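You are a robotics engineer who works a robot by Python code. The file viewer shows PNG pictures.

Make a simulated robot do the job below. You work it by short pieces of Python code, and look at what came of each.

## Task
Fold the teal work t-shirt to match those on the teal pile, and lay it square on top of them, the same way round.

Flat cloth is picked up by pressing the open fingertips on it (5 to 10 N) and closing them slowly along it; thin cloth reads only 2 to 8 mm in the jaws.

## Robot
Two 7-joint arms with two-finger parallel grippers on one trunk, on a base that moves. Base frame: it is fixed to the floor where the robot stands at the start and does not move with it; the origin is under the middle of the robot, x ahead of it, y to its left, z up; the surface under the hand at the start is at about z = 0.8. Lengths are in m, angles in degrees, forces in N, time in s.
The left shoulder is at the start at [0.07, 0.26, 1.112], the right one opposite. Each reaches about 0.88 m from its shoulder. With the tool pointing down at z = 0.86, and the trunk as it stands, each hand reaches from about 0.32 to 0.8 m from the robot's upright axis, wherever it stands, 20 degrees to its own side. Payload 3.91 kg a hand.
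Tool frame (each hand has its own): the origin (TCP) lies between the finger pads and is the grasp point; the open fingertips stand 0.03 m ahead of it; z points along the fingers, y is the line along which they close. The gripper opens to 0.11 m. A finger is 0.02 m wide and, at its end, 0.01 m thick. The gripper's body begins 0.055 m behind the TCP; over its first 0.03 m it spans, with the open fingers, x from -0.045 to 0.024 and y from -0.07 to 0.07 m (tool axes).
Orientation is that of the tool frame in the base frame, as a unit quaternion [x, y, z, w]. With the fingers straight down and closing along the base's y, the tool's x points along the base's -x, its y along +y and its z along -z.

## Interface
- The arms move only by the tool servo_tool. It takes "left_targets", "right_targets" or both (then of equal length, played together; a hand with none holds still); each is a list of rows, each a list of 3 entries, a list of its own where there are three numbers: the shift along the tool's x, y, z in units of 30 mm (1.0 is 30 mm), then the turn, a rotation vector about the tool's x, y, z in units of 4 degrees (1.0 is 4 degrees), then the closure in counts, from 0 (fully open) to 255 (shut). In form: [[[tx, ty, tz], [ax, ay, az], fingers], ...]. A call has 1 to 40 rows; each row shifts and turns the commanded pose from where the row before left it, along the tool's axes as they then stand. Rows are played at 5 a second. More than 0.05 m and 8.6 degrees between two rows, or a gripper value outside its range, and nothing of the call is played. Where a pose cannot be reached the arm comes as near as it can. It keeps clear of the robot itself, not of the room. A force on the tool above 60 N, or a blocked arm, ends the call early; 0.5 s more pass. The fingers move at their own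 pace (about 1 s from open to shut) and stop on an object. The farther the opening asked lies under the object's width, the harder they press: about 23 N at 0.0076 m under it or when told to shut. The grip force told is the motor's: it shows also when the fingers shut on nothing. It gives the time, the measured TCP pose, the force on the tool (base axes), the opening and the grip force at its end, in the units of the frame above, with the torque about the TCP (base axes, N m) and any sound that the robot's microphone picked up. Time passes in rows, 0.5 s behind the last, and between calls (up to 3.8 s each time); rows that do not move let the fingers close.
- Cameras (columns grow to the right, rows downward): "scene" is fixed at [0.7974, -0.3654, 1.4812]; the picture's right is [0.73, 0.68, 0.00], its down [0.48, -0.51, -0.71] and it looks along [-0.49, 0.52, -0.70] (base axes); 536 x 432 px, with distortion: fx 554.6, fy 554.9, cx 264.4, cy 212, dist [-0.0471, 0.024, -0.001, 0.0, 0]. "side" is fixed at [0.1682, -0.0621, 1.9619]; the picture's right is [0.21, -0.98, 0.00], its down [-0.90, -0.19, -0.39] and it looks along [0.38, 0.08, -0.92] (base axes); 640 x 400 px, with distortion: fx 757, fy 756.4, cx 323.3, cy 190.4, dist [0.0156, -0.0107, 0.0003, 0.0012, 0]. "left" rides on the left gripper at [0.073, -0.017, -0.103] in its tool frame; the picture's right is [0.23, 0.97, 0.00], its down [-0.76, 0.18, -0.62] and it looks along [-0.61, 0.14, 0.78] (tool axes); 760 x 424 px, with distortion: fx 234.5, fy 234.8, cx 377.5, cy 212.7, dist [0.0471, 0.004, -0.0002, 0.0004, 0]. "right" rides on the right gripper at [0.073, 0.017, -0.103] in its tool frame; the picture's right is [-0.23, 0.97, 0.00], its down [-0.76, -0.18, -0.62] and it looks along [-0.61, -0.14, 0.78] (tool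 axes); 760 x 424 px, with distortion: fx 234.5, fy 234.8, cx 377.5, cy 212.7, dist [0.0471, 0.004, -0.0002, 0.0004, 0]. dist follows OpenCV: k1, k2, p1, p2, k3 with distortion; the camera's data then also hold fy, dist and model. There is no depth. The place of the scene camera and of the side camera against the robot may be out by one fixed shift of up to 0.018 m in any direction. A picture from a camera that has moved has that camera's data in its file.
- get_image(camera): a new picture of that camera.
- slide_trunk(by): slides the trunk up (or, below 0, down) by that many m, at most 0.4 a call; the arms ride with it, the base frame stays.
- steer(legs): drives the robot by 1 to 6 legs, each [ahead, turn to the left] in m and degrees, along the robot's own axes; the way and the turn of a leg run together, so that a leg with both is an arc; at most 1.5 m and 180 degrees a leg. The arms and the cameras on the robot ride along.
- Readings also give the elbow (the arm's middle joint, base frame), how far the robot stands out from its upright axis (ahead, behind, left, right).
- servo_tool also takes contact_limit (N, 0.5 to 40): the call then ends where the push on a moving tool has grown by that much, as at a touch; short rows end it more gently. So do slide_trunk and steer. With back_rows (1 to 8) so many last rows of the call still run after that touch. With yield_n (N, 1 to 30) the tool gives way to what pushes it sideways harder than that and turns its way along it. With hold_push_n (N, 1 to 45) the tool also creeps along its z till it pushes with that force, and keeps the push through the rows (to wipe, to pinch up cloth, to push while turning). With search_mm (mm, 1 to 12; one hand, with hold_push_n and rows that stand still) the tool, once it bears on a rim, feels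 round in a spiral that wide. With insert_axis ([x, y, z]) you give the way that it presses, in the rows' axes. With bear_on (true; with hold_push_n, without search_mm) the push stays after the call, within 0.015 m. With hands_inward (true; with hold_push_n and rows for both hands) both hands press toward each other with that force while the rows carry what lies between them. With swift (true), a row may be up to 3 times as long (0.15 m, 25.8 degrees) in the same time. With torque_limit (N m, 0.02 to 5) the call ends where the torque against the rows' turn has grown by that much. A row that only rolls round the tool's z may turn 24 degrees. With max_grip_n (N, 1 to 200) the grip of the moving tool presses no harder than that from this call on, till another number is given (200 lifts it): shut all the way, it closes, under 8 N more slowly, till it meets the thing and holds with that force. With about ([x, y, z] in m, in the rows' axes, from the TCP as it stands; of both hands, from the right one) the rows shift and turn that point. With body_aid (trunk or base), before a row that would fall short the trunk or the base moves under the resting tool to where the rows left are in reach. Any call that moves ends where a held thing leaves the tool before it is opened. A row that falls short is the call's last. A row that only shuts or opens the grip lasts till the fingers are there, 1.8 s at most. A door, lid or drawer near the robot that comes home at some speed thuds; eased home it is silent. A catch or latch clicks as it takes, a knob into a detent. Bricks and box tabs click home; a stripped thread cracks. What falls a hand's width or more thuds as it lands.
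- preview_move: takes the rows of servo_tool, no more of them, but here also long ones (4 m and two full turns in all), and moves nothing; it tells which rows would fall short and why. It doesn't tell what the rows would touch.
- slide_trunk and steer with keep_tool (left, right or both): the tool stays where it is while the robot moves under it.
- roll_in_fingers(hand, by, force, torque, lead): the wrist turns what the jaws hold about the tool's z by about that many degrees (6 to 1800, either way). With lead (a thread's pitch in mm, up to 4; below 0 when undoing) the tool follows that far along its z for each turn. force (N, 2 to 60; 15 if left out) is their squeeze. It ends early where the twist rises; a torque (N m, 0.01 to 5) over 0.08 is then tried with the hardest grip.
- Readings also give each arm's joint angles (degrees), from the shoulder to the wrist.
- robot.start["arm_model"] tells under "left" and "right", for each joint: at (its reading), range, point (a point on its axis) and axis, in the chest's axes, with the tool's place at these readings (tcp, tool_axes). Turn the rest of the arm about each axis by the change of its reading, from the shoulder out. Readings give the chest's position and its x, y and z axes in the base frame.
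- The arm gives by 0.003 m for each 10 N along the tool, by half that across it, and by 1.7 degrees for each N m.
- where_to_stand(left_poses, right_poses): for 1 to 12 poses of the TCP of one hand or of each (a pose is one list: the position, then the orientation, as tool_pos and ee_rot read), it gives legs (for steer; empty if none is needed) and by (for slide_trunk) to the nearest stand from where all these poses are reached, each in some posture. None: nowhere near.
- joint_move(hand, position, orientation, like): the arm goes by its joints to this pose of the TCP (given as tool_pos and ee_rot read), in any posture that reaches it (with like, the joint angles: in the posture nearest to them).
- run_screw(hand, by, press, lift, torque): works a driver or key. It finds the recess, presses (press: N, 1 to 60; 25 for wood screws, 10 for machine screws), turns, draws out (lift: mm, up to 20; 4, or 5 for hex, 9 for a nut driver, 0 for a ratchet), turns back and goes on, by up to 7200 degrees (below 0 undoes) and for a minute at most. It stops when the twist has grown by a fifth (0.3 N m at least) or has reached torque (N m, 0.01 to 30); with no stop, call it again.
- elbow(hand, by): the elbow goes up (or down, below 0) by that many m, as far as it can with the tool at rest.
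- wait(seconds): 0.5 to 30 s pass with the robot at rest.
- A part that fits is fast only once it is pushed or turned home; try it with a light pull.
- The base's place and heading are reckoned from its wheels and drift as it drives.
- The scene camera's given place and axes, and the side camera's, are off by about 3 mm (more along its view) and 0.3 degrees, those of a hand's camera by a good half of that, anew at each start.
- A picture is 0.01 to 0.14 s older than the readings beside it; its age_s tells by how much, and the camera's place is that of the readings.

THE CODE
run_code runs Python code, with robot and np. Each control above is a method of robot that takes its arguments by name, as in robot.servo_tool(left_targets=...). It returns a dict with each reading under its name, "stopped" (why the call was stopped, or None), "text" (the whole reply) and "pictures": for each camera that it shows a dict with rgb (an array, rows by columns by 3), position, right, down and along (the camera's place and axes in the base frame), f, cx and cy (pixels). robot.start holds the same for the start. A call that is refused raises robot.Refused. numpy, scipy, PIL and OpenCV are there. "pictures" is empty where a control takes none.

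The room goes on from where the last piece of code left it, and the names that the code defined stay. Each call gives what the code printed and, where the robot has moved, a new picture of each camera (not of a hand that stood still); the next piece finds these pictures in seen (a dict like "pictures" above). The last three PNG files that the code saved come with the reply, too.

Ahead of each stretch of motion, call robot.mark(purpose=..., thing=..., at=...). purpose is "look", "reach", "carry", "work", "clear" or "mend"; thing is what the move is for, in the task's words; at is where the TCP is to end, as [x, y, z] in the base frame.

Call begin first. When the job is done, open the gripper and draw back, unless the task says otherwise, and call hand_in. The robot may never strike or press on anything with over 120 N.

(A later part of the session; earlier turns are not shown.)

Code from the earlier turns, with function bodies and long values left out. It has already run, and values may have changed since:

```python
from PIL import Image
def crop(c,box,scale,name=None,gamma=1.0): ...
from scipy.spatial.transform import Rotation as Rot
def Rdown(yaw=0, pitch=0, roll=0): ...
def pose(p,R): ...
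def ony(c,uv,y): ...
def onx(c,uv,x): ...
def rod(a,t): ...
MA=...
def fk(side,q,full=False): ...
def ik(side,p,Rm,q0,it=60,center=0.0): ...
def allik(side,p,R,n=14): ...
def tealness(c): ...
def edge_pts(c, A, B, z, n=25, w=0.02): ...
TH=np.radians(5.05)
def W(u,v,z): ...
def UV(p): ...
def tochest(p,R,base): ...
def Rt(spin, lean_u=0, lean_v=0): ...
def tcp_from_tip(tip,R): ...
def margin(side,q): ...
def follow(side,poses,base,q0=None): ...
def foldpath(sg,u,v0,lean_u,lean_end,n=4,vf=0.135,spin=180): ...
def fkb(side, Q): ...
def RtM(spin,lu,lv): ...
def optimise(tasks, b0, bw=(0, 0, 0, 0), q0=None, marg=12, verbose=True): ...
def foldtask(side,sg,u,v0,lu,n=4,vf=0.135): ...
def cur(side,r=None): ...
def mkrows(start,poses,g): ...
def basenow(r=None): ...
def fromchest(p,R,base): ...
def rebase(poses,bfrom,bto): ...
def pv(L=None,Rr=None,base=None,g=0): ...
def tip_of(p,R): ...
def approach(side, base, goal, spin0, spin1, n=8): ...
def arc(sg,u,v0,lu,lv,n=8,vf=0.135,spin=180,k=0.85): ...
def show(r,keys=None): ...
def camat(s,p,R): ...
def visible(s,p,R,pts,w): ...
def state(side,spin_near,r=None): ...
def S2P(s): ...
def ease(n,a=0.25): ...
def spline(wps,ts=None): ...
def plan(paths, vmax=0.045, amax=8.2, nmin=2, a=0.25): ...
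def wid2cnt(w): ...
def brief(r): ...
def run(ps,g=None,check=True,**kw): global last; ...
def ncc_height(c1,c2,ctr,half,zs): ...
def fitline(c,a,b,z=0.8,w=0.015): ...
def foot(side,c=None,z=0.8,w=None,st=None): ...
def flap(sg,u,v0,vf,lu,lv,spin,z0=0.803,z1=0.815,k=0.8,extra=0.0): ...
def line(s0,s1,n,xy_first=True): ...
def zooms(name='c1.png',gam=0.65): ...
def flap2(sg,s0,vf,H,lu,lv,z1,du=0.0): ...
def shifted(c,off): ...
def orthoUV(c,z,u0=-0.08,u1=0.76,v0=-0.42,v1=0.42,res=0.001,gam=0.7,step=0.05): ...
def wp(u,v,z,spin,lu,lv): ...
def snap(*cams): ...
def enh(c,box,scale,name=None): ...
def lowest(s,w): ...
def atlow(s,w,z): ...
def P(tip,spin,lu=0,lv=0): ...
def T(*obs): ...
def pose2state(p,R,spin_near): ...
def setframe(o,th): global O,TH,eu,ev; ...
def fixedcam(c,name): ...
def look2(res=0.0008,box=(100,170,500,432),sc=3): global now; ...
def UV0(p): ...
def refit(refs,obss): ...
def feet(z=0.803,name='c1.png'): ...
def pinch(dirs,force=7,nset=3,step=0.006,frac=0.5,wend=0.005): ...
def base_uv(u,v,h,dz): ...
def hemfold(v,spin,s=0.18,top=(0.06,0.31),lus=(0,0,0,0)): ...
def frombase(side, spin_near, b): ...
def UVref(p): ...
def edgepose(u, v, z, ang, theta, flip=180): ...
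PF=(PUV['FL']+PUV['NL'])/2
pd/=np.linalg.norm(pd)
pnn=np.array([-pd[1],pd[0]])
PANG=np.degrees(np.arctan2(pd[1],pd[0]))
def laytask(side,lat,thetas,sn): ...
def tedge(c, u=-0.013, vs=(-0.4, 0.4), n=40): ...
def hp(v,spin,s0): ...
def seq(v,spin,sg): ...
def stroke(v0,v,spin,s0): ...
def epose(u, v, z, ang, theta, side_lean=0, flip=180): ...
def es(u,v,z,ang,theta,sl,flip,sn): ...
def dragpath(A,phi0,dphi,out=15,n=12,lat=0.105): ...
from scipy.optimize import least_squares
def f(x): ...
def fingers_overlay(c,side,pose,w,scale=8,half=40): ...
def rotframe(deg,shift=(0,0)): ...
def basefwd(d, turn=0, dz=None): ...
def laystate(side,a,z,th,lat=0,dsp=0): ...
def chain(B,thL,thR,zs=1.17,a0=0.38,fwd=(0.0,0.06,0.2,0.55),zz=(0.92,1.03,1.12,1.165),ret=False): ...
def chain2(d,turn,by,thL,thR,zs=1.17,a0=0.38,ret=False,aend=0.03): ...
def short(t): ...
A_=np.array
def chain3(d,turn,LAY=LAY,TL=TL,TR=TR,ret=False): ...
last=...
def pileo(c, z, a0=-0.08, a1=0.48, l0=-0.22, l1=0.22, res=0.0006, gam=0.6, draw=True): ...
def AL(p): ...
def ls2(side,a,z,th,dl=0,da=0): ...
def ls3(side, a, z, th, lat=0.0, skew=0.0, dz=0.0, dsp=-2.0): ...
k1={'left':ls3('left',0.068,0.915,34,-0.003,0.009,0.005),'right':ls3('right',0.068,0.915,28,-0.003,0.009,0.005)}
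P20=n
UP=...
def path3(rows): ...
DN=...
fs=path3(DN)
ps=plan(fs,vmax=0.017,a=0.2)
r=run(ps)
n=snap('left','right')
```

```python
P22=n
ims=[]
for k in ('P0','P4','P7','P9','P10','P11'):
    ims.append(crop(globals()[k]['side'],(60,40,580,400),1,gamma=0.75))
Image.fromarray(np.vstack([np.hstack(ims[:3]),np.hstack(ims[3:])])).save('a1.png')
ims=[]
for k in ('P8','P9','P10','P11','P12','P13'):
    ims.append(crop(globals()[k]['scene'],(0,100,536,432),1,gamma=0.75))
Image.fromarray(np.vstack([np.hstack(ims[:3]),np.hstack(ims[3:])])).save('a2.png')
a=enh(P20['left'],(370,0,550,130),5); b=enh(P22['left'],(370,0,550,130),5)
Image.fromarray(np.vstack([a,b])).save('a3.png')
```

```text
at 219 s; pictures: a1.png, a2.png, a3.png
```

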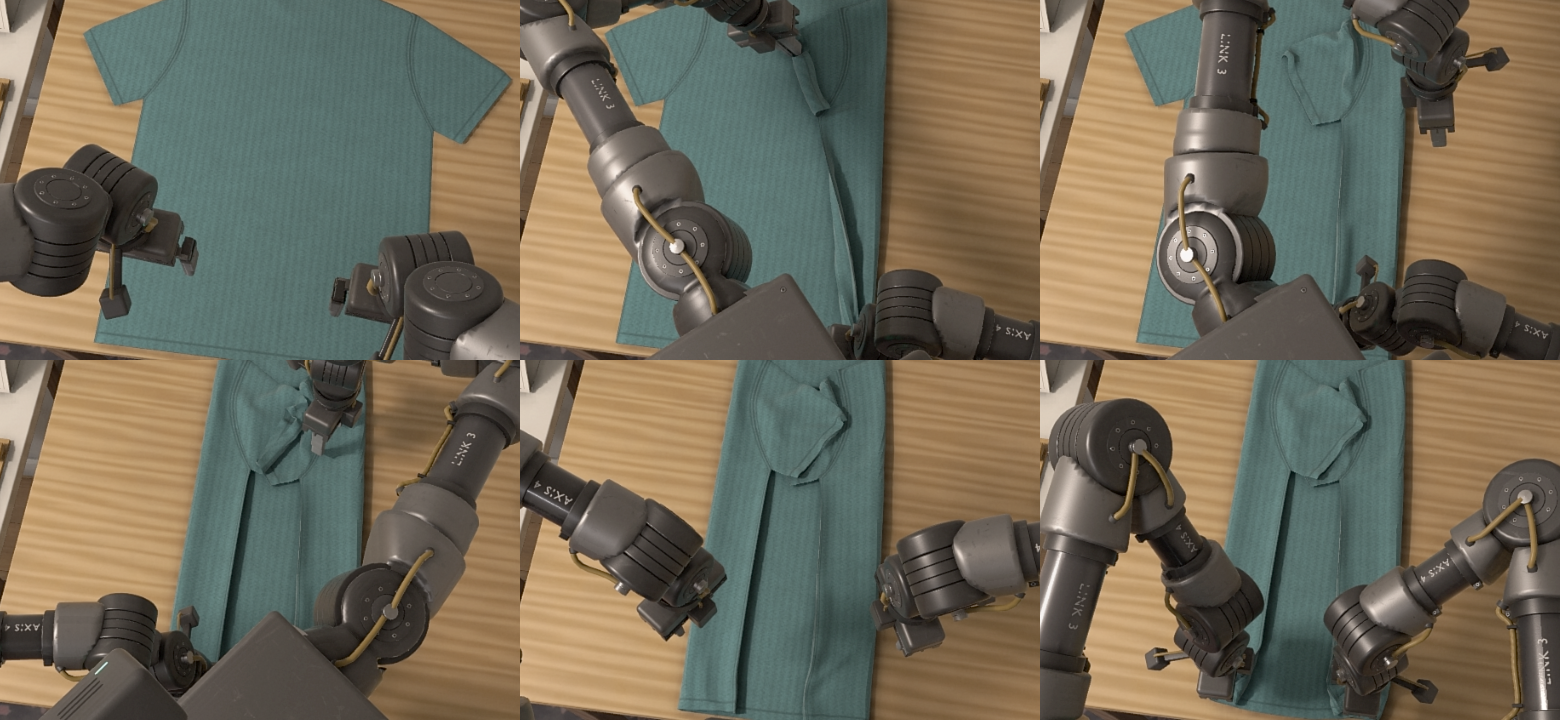

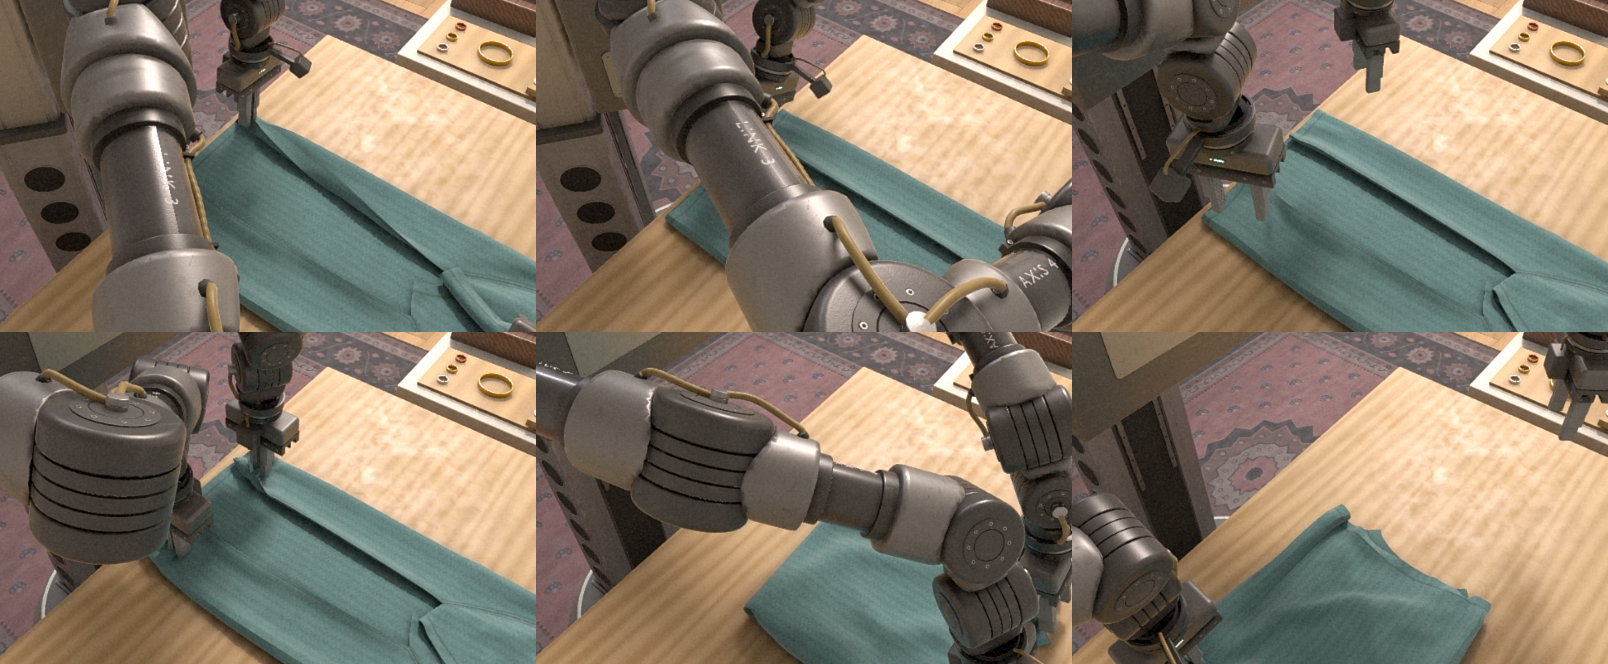

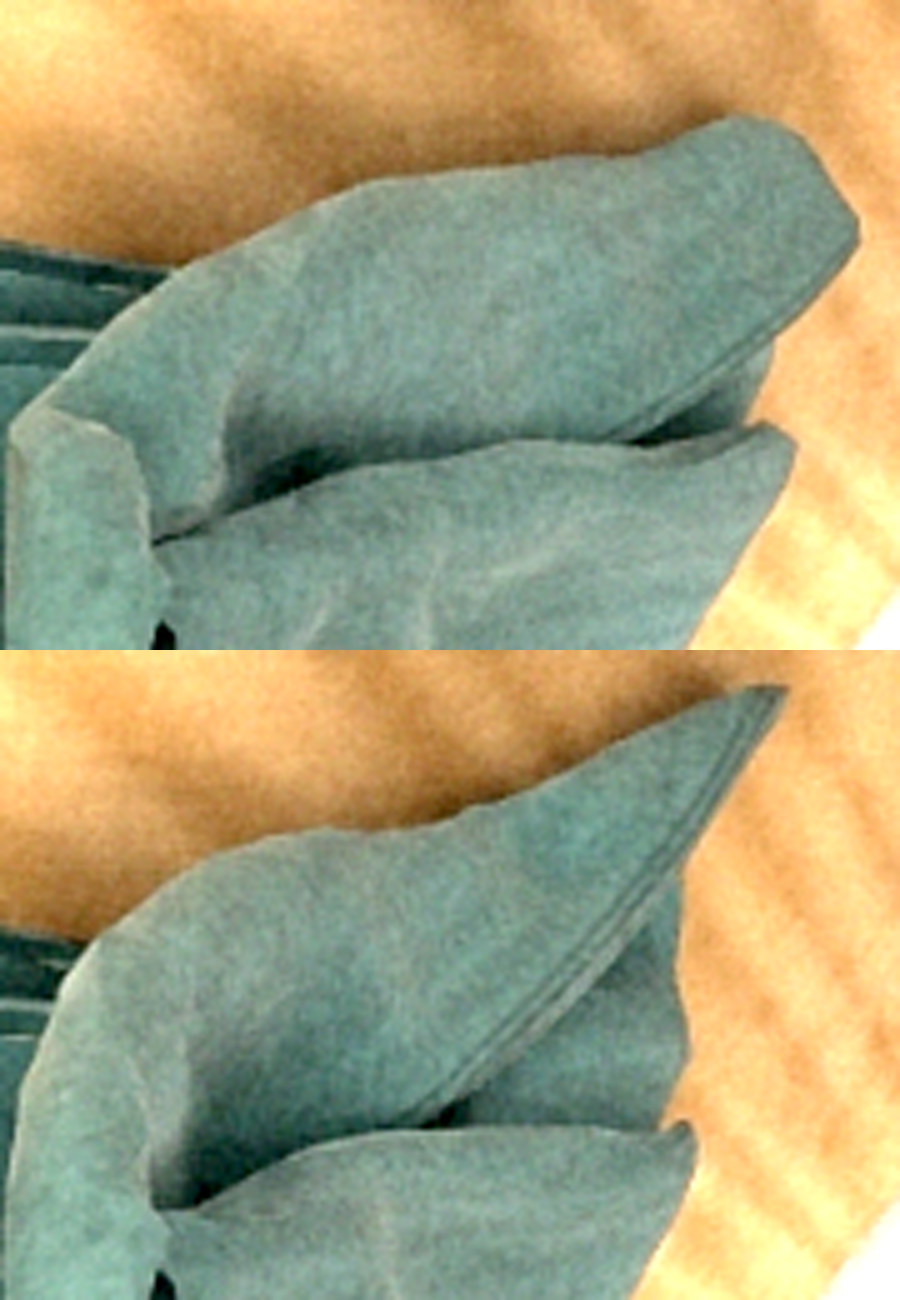

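```python
DN=[(0.052,0.885,37,29,-0.001,0.005,0.002),(0.030,0.844,40,30,-0.001,0.006,0.0)]
fs=path3(DN)
ps=plan(fs,vmax=0.015,a=0.3); print(len(ps['left']))
r=run(ps); print(r['left_elbow'],r['right_elbow'])
n=snap('left','right','side')
Image.fromarray(np.hstack([pileo(n['left'],0.835,-0.06,0.40,-0.2,0.26),pileo(n['right'],0.835,-0.06,0.40,-0.2,0.26)])).save('a1.png')
enh(n['left'],(280,20,640,260),4,'a2.png'); enh(n['right'],(280,0,640,240),3,'a3.png')
for s in ('left','right'): print(s,AL(np.r_[UV(n[s]['position']),n[s]['position'][2]]))
```

```text
9
t 221.4 stopped: None
  left tip [ 0.758 -0.436  0.849] uv [ 0.416 -0.456] F [2.6, -3.3, 7.4] w 0.0085 gf 22.7 q [76.4, 45.3, -94.0, 120.3, -45.3, -39.5, 25.7]
  right tip [ 0.561 -0.491  0.847] uv [ 0.216 -0.497] F [0.8, -2.5, 8.4] w 0.0059 gf 23.2 q [106.7, -24.0, -123.7, 106.9, -75.5, -7.4, -21.0]
  > left joints allow a turn about the tool's z of: [200.0, -150.0]
  > right joints allow a turn about the tool's z of: [190.0, -150.0]
  base [  0.235  -0.185 -42.54    0.062]
[0.836, -0.048, 1.104] [0.472, -0.514, 1.254]
left [-0.065  0.175  0.939]
right [-0.024 -0.031  0.971]
at 222 s; pictures: scene, right, left, side, a1.png, a2.png, a3.png
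```

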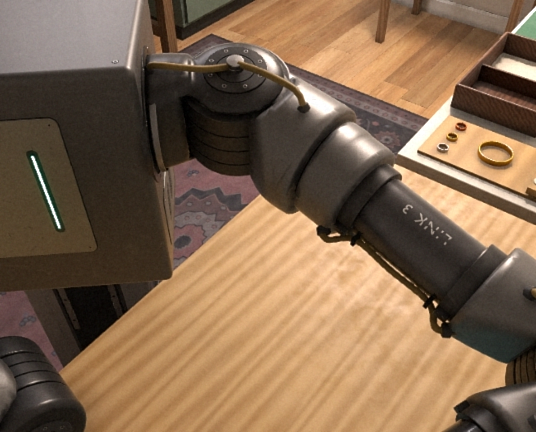

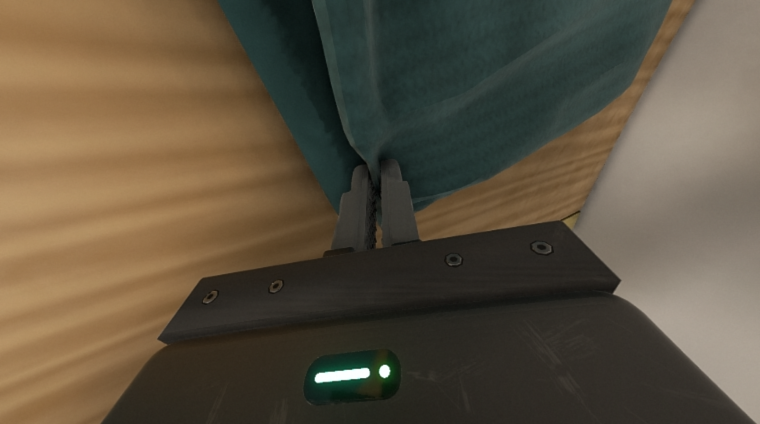

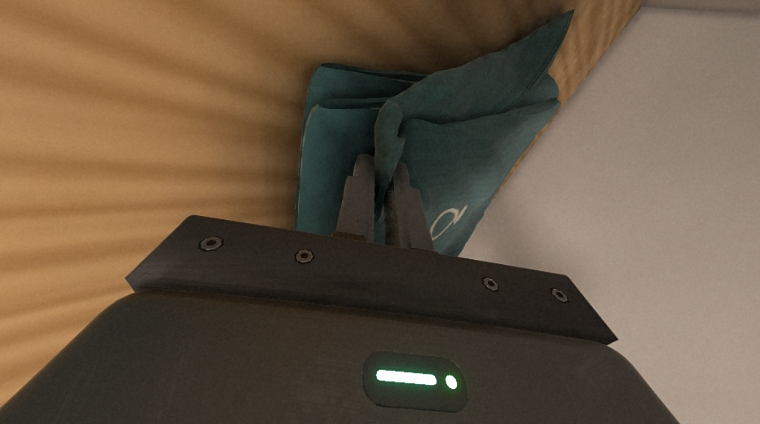

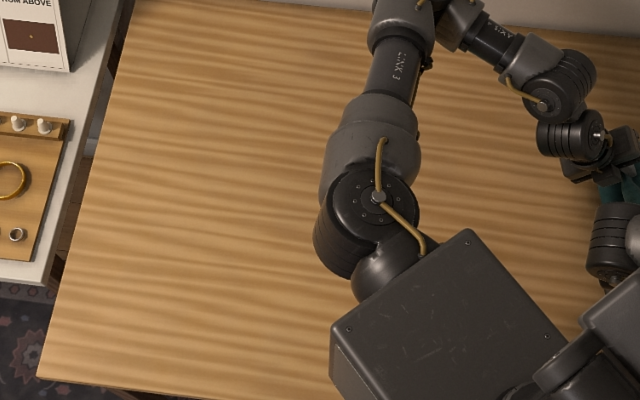

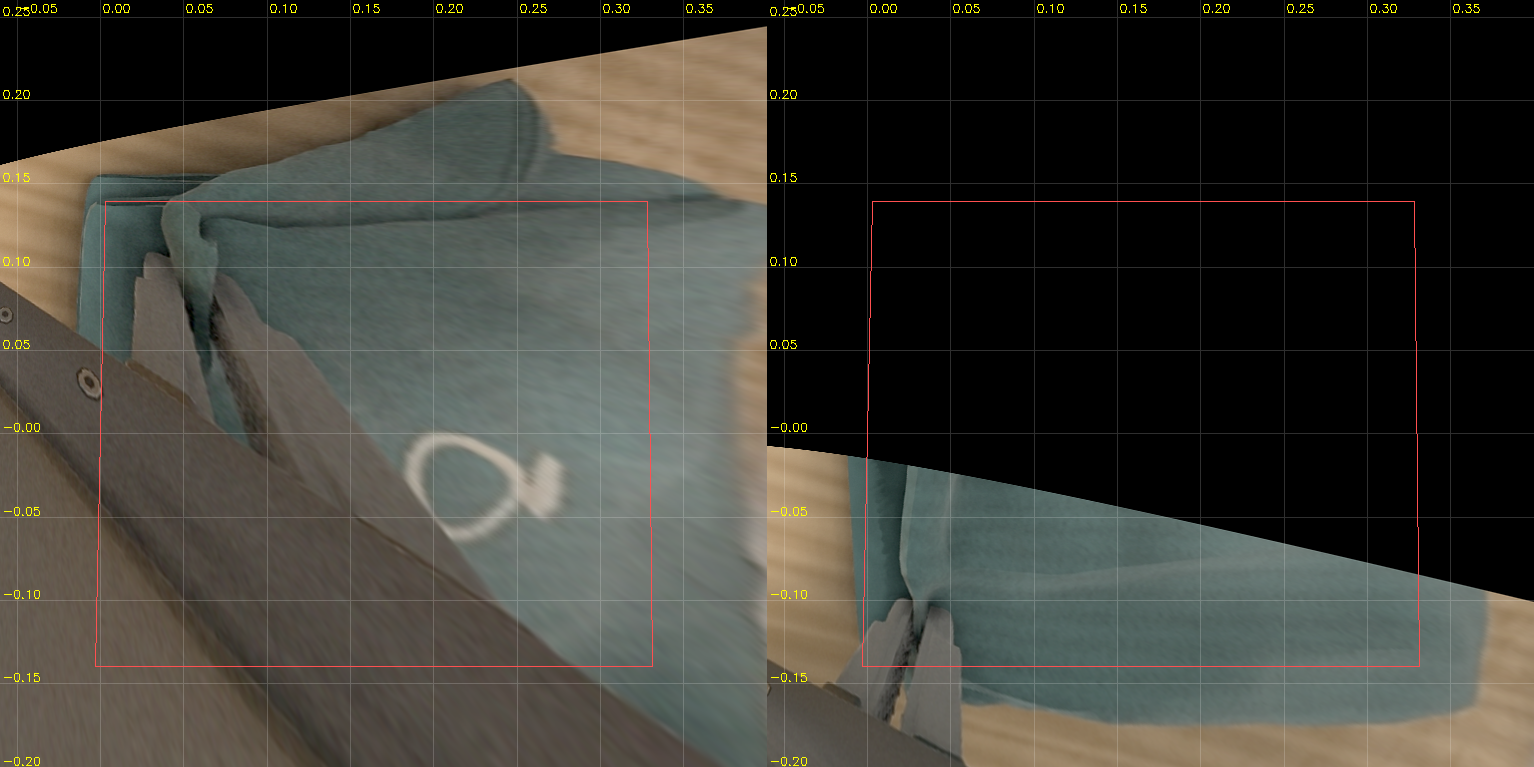

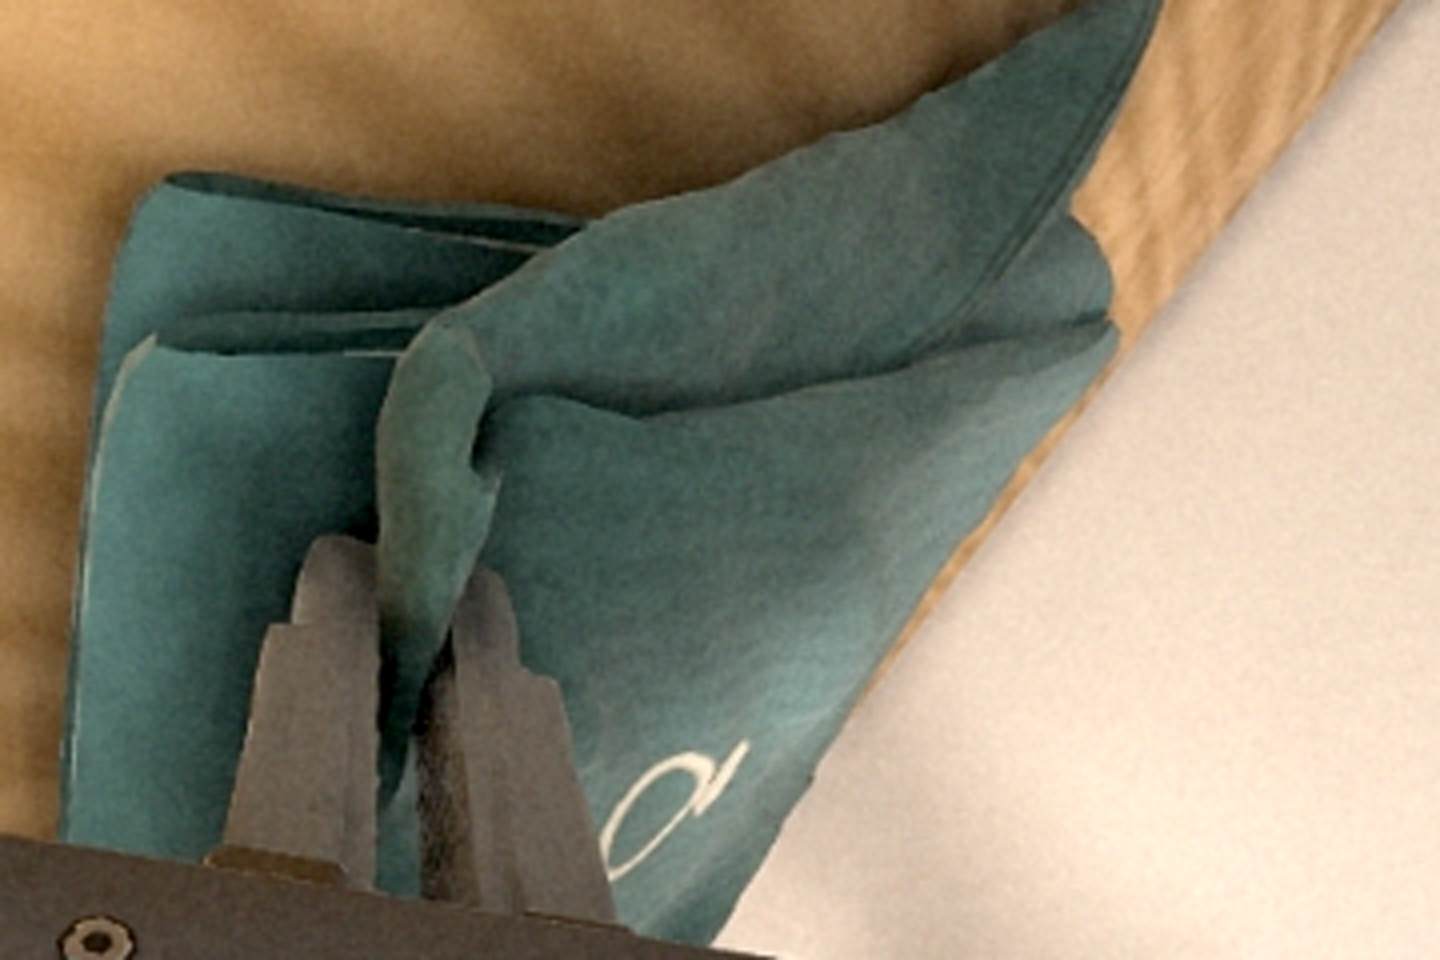

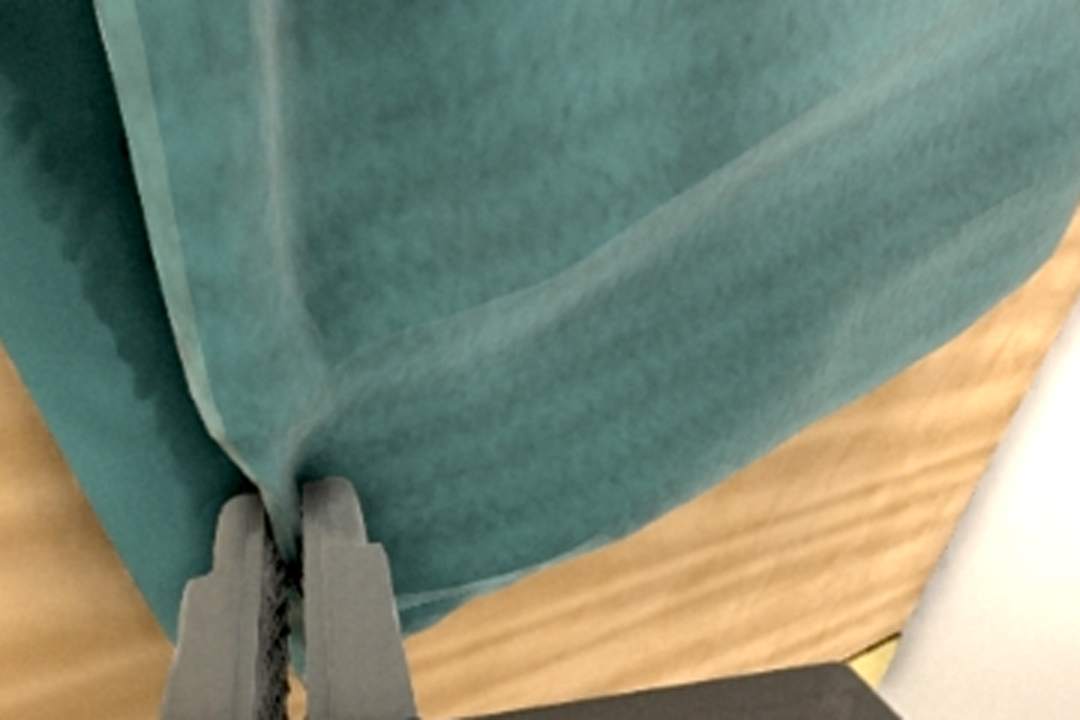

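```python
P23=n; L1,L2,L0=P22['left'],P23['left'],P20['left']
def TA(*obs):
    X,res=T(*obs); return AL(X).round(3),res
print('tip',TA((L1,A_([527,7.5])),(L2,A_([574,10.5]))))
print('top corner',TA((L1,A_([508,96.5])),(L2,A_([558,101.]))))
print('logo diamond',TA((L1,A_([428,186.5])),(L2,A_([466.5,206.]))))
print('collar tip dark',TA((L0,A_([466.8,201.5])),(L2,A_([483,214.]))))
print('pile top corner',TA((L1,A_([183,52.5])),(L2,A_([318,105.]))))
print('pile low corner',TA((L1,A_([194,18.])),(L2,A_([323,63.5]))))
a=enh(L1,(160,0,260,100),7); b=enh(L2,(280,40,380,140),7)
Image.fromarray(np.hstack([a,b])).save('a1.png')
a=enh(L1,(440,0,550,130),6); b=enh(L2,(480,0,590,130),6)
Image.fromarray(np.hstack([a,b])).save('a2.png')
for s,sn in (('left',180),('right',-180)): st=state(s,sn); print(s,AL(np.r_[UV(st),st[2]]),lowest(st,last[s+'_gripper_width']))
```

```text
tip (array([0.36 , 0.224, 0.798]), np.float64(2.5))
top corner (array([0.328, 0.141, 0.85 ]), np.float64(2.5))
logo diamond (array([ 0.258, -0.   ,  0.84 ]), np.float64(4.0))
collar tip dark (array([ 0.362, -0.057,  0.842]), np.float64(1.8))
pile top corner (array([0.001, 0.135, 0.828]), np.float64(1.1))
pile low corner (array([0.011, 0.151, 0.815]), np.float64(1.4))
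left [0.034 0.101 0.849] 0.8395728232720263
right [ 0.028 -0.104  0.847] 0.8405724156769905
at 222 s; pictures: a1.png, a2.png
```

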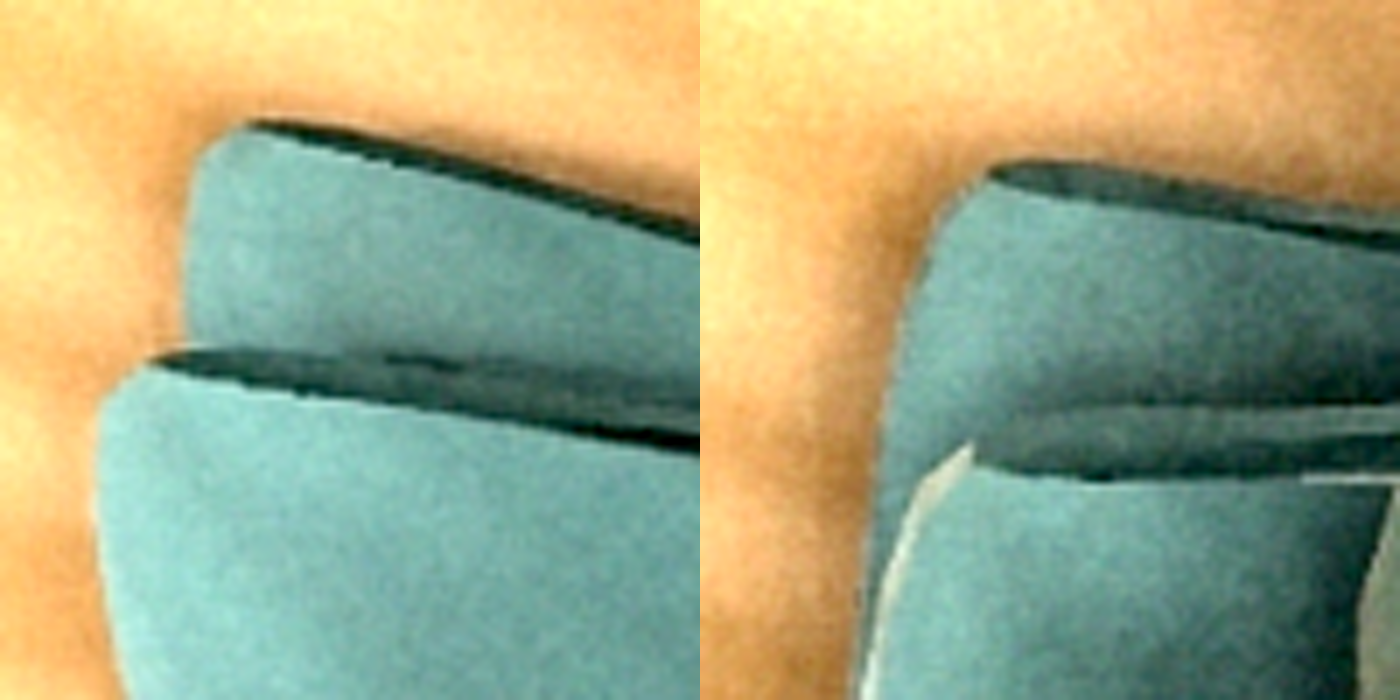

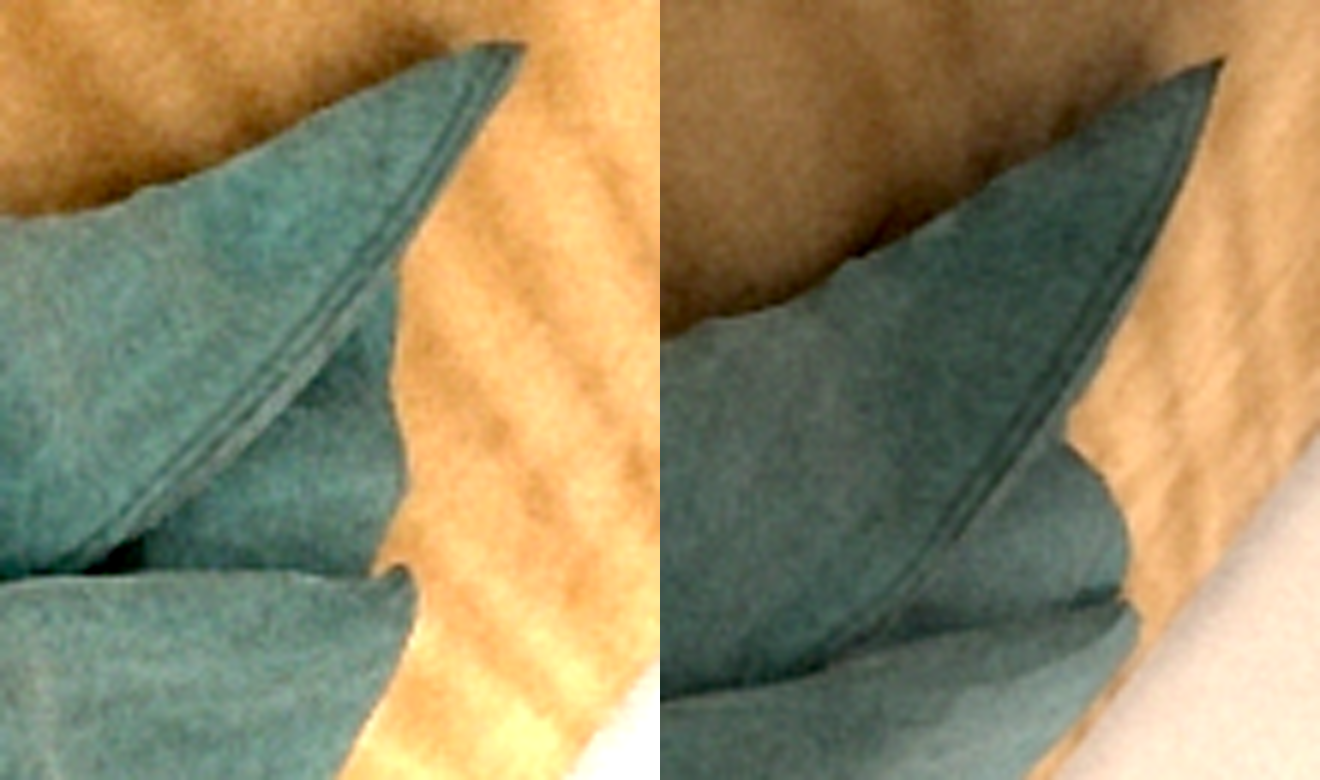

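```python
def pst(a,l,z,cl,ta,tl,sn):
    # state at pile coords; tool y along direction cl (deg from the pile's axis, +90 = far side); fingers lean ta toward the collar, tl toward the far side
    q=PF+a*pd+l*pnn
    zt=np.array([np.tan(np.radians(ta)),np.tan(np.radians(tl)),-1.0]); zt/=np.linalg.norm(zt)
    h=np.array([np.cos(np.radians(cl)),np.sin(np.radians(cl))]); y=np.r_[h,-(h@zt[:2])/zt[2]]; y/=np.linalg.norm(y)
    Rp=Rot.from_matrix(np.c_[np.cross(y,zt),y,zt]); R=Rot.from_euler('z',TH+np.radians(PANG))*Rp
    return pose2state(tcp_from_tip(W(q[0],q[1],z),R),R,sn)
def now_al(side):
    p,R=cur(side); t=tip_of(p,R); M=(Rot.from_euler('z',-(TH+np.radians(PANG)))*R).as_matrix()
    return np.r_[AL(np.r_[UV(t),t[2]]),np.degrees(np.arctan2(M[1,1],M[0,1])),np.degrees(np.arctan2(M[0,2],-M[2,2])),np.degrees(np.arctan2(M[1,2],-M[2,2]))]
print(now_al('left'),now_al('right'))
bn=basenow()
def ik1(side,s,base=None,q0=None):
    base=base or basenow(); rg=MA[side]['rg'].copy(); rg[3,0]=10
    Rz=Rot.from_euler('z',base[2],degrees=True).as_matrix(); Rd=RtM(s[3:4],s[4:5],s[5:6])[0]
    def f(q):
        p,R,pts=fkb(side,q[None]); Rw=Rz@R[0]; tip=Rz@p[0]+[base[0],base[1],1.1176+base[3]]+0.03*Rw[:,2]
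        return np.r_[(tip-s[:3])*1000,Rot.from_matrix(Rd@Rw.T).as_rotvec()*200,np.maximum(0,10-np.minimum(q-rg[:,0],rg[:,1]-q))*0.05]
    best=None
    for q_ in ([q0] if q0 is not None else [[105,15,-115,60,-55,10,0],[105,0,-120,40,-65,10,-90],[105,0,-120,40,-65,10,90]]):
        r=least_squares(f,np.clip(q_,rg[:,0]+.1,rg[:,1]-.1),bounds=(rg[:,0],rg[:,1]),max_nfev=60)
        if best is None or r.cost<best.cost: best=r
    return round(float(np.linalg.norm(best.fun[:6])),1),best.x.round().astype(int)
print(MA['right']['rg'].T)
for dz in (0.0,0.06):
  b=(bn[0],bn[1],bn[2],dz); print('dz',dz)
  for cl,ta,tl in ((0,0,25),(0,0,35),(0,15,25),(0,10,35),(90,25,0),(90,35,0),(90,30,15),(-55,15,20),(-55,20,28)):
    print(' R corner',cl,ta,tl,ik1('right',pst(0.30,0.125,0.845,cl,ta,tl,-180),b))
  for cl,ta,tl in ((90,15,0),(90,25,0),(90,35,0),(90,45,0),(0,10,10),(0,20,10)):
    print(' L tip',cl,ta,tl,ik1('left',pst(0.33,0.20,0.803,cl,ta,tl,180),b),' L in',ik1('left',pst(0.31,0.07,0.845,cl,ta,tl,180),b))
```

```text
[ 0.034  0.101  0.849 -0.542 40.837 -0.349] [ 0.028 -0.104  0.847 -0.521 30.494 -0.263]
[[ -66.  -23. -147.    2.  -84. -115. -172.]
 [ 170.  147.  147.  144.   84.  115.  172.]]
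dz 0.0
 R corner 0 0 25 (23.7, array([ 79, -20,  14,  10,   0, -67, 135]))
 R corner 0 0 35 (7.9, array([ 78, -19,  23,  10,   0, -63, 128]))
 R corner 0 15 25 (2.4, array([ 78, -22,   0,  11,   0, -61, 138]))
 R corner 0 10 35 (0.0, array([  91,  -15, -137,   21,  -24,   35,  -79]))
 R corner 90 25 0 (40.6, array([ 76, -23, -31,  19, -12, -73,  74]))
 R corner 90 35 0 (31.9, array([ 74, -23, -43,  22, -11, -73,  80]))
 R corner 90 30 15 (6.3, array([ 75, -23, -31,  17, -10, -65,  80]))
 R corner -55 15 20 (21.3, array([  92,  -23, -147,   16,  -35,   38,  -19]))
 R corner -55 20 28 (0.1, array([  92,  -22, -146,   18,  -31,   33,  -15]))
 L tip 90 15 0 (48.3, array([ 77, -10,   3,  10,   0, -64, -22]))  L in (6.3, array([ 80, -19,   0,  11,   0, -75, -12]))
 L tip 90 25 0 (26.9, array([ 76,  -9,   8,  10,   0, -58, -25]))  L in (0.0, array([ 77, -11, -18,  20, -48, -63,  37]))
 L tip 90 35 0 (9.2, array([  84,   -6, -147,   12,  -16,   37,  129]))  L in (0.0, array([ 82,   0, -72,  41, -59, -21,  87]))
 L tip 90 45 0 (0.0, array([  83,    2, -106,   21,  -31,   15,   94]))  L in (0.0, array([  90,    8, -104,   62,  -36,  -12,  113]))
 L tip 0 10 10 (52.3, array([  77,  -12,  -10,   10,    0,  -65, -105]))  L in (15.1, array([ 80, -21, -12,  10,   0, -77, -95]))
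 L tip 0 20 10 (30.1, array([  76,  -11,   -6,   10,    0,  -59, -106]))  L in (0.0, array([ 76, -15, -20,  21, -32, -73, -63]))
dz 0.06
 R corner 0 0 25 (30.2, array([ 74, -20,  13,  10,   0, -61, 133]))
 R corner 0 0 35 (15.5, array([ 73, -19,  23,  10,   0, -57, 125]))
 R corner 0 15 25 (9.3, array([ 73, -22,  -2,  10,   0, -55, 137]))
 R corner 0 10 35 (1.2, array([ 72, -20,  15,  11,   0, -52, 126]))
 R corner 90 25 0 (45.8, array([ 71, -23, -34,  17,  -8, -67,  74]))
 R corner 90 35 0 (38.0, array([ 70, -23, -47,  19,  -8, -66,  81]))
 R corner 90 30 15 (12.7, array([ 71, -23, -34,  15,  -7, -58,  79]))
 R corner -55 15 20 (26.4, array([  86,  -22, -147,   15,  -32,   33,  -20]))
 R corner -55 20 28 (5.7, array([  84,  -22, -147,   14,  -28,   29,  -17]))
 L tip 90 15 0 (63.2, array([  82,   -8, -147,   13,  -26,   37,  124]))  L in (11.5, array([ 75, -19,  -2,  10,   0, -69, -12]))
 L tip 90 25 0 (40.1, array([  81,   -7, -147,   12,  -20,   35,  126]))  L in (0.0, array([ 71, -12, -18,  20, -37, -60,  27]))
 L tip 90 35 0 (19.6, array([  79,   -6, -147,   11,  -12,   32,  129]))  L in (0.0, array([  87,   -1, -109,   44,  -41,    0,  110]))
 L tip 90 45 0 (3.2, array([  76,   -4, -147,   11,   -3,   27,  132]))  L in (0.0, array([  85,    6, -108,   58,  -30,  -12,  111]))
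 L tip 0 10 10 (60.6, array([  72,  -11,  -11,   10,    0,  -59, -104]))  L in (20.2, array([ 75, -21, -15,  10,   0, -71, -95]))
 L tip 0 20 10 (39.4, array([  71,  -11,   -7,   10,    0,  -53, -105]))  L in (0.0, array([ 71, -17, -20,  20, -17, -69, -77]))
at 222 s; pictures: none, as the robot has not moved
```

```python
bn=basenow(); bu=UV(bn); hh=bn[2]-np.degrees(TH); print(bu,hh)
def colclear(u,h):
    h=np.radians(h); return -0.013-max(u+x*np.cos(h)-y*np.sin(h) for x in (-0.2,-0.075) for y in (-0.11,0.11))
for (u,v,h) in ((-0.086,-0.167,-55),(-0.105,-0.165,-65),(-0.12,-0.168,-72),(-0.135,-0.172,-80),(-0.14,-0.175,-88)):
  for dz in (0.06,0.0):
    b=base_uv(u,v,h,dz)
    print((u,v,h,dz),'col',round(colclear(u,h),3),'leg',round(np.hypot(u+0.04,v+0.5),3),
      [ (ta,ik1('left',pst(0.33,0.21,0.803,-90,ta,0,180),b,[90,0,-120,40,-65,10,-90])[0],ik1('left',pst(0.35,0.07,0.84,-90,ta,0,180),b,[90,0,-120,40,-65,10,-90])[0]) for ta in (0,10,20,30)])
```

```text
[-0.087 -0.167] -46.73524047216952
(-0.086, -0.167, -55, 0.06) col 0.026 leg 0.336 [(0, 77.5, 64.4), (10, 51.4, 37.1), (20, 26.4, 10.3), (30, 3.3, 0.0)]
(-0.086, -0.167, -55, 0.0) col 0.026 leg 0.336 [(0, 73.2, 62.0), (10, 46.2, 34.1), (20, 20.0, 6.6), (30, 0.0, 0.0)]
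(-0.105, -0.165, -65, 0.06) col 0.024 leg 0.341 [(0, 57.4, 42.5), (10, 30.7, 14.3), (20, 4.9, 0.0), (30, 0.0, 0.0)]
(-0.105, -0.165, -65, 0.0) col 0.024 leg 0.341 [(0, 54.3, 41.4), (10, 26.8, 12.7), (20, 0.1, 0.0), (30, 0.0, 0.0)]
(-0.12, -0.168, -72, 0.06) col 0.026 leg 0.342 [(0, 44.0, 26.8), (10, 16.9, 0.0), (20, 0.0, 0.0), (30, 0.0, 0.0)]
(-0.12, -0.168, -72, 0.0) col 0.026 leg 0.342 [(0, 41.9, 26.7), (10, 14.2, 0.0), (20, 0.0, 0.0), (30, 0.0, 0.0)]
(-0.135, -0.172, -80, 0.06) col 0.027 leg 0.341 [(0, 30.6, 10.5), (10, 3.3, 0.0), (20, 0.0, 0.0), (30, 0.0, 0.0)]
(-0.135, -0.172, -80, 0.0) col 0.027 leg 0.341 [(0, 29.8, 11.5), (10, 2.1, 0.0), (20, 0.0, 0.0), (30, 0.0, 0.0)]
(-0.14, -0.175, -88, 0.06) col 0.02 leg 0.34 [(0, 17.3, 0.0), (10, 0.0, 0.0), (20, 0.0, 0.0), (30, 0.0, 0.0)]
(-0.14, -0.175, -88, 0.0) col 0.02 leg 0.34 [(0, 17.9, 0.0), (10, 0.0, 0.0), (20, 0.0, 0.0), (30, 0.0, 0.0)]
at 222 s; pictures: none, as the robot has not moved
```

```python
def ps_(side,a,l,z,cl,ta,tl=0,sn=None): return pst(a,l,z,cl,ta,tl,(180 if side=='left' else -180) if sn is None else sn)
relL=[(0.030,0.101,0.852,0,40),(0.028,0.101,0.854,0,40),(0.026,0.101,0.855,0,40),(0.016,0.101,0.855,0,39),(0.003,0.101,0.853,0,38),(-0.012,0.101,0.851,0,36),(-0.026,0.101,0.853,0,34),(-0.034,0.102,0.870,0,31)]
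relR=[(0.024,-0.104,0.850,0,30),(0.022,-0.104,0.852,0,29),(0.020,-0.104,0.853,0,28),(0.011,-0.104,0.853,0,26),(0.000,-0.104,0.852,0,23),(-0.013,-0.104,0.851,0,20),(-0.026,-0.104,0.853,0,17),(-0.032,-0.103,0.870,0,15)]
fL=spline([ps_('left',*relL[-1]),ps_('left',-0.025,0.105,0.93,0,26),ps_('left',0.06,0.12,1.02,0,20)],[0,0.35,1])
fR=spline([ps_('right',*relR[-1]),ps_('right',-0.015,-0.10,0.93,0,13),ps_('right',0.10,-0.07,1.02,0,12)],[0,0.35,1])
tt=[0.17,0.36,0.56,0.74,0.88,0.97,1.0]
PL=[S2P(ps_('left',*r)) for r in relL]+[S2P(fL(t)) for t in tt]; PR=[S2P(ps_('right',*r)) for r in relR]+[S2P(fR(t)) for t in tt]
g=[255,wid2cnt(0.022),wid2cnt(0.022)]+[wid2cnt(0.022)]*5+[wid2cnt(w) for w in (0.025,0.03,0.035,0.04,0.04,0.04,0.04)]
print(short(pv(PL,PR,g=200)),[round(max(np.linalg.norm(r[0]) for r in mkrows(cur(s),P_,0))*0.03,3) for s,P_ in (('left',PL),('right',PR))])
robot.mark(purpose='clear',thing='teal work t-shirt',at=[float(x) for x in PL[-1][0]])
r=run({'left':PL,'right':PR},{'left':g,'right':g})
if r:
    n=snap('left','right'); P24=n
    Image.fromarray(np.hstack([pileo(n['left'],0.85,-0.06,0.40,-0.2,0.26),pileo(n['right'],0.85,-0.06,0.40,-0.2,0.26)])).save('a1.png')
    enh(n['left'],(230,0,560,260),4,'a2.png'); enh(n['right'],(200,0,600,240),3,'a3.png')
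```

```text
OK [np.float64(0.036), np.float64(0.041)]
t 229.7 stopped: None
  left tip [ 0.786 -0.456  1.016] uv [ 0.442 -0.478] F [0.3, 0.0, -0.4] w 0.0406 gf 0.1 q [112.5, 30.7, -102.3, 102.9, -70.5, 5.7, 44.2]
  right tip [ 0.616 -0.551  1.016] uv [ 0.266 -0.56 ] F [-0.2, -0.7, -0.7] w 0.0398 gf 0.0 q [124.0, -5.1, -115.3, 92.0, -67.8, 23.7, -55.3]
  > left joints allow a turn about the tool's z of: [220.0, -130.0]
  > right joints allow a turn about the tool's z of: [230.0, -130.0]
  base [  0.236  -0.185 -42.532   0.061]
at 230 s; pictures: scene, right, left, side, a1.png, a2.png, a3.png
```

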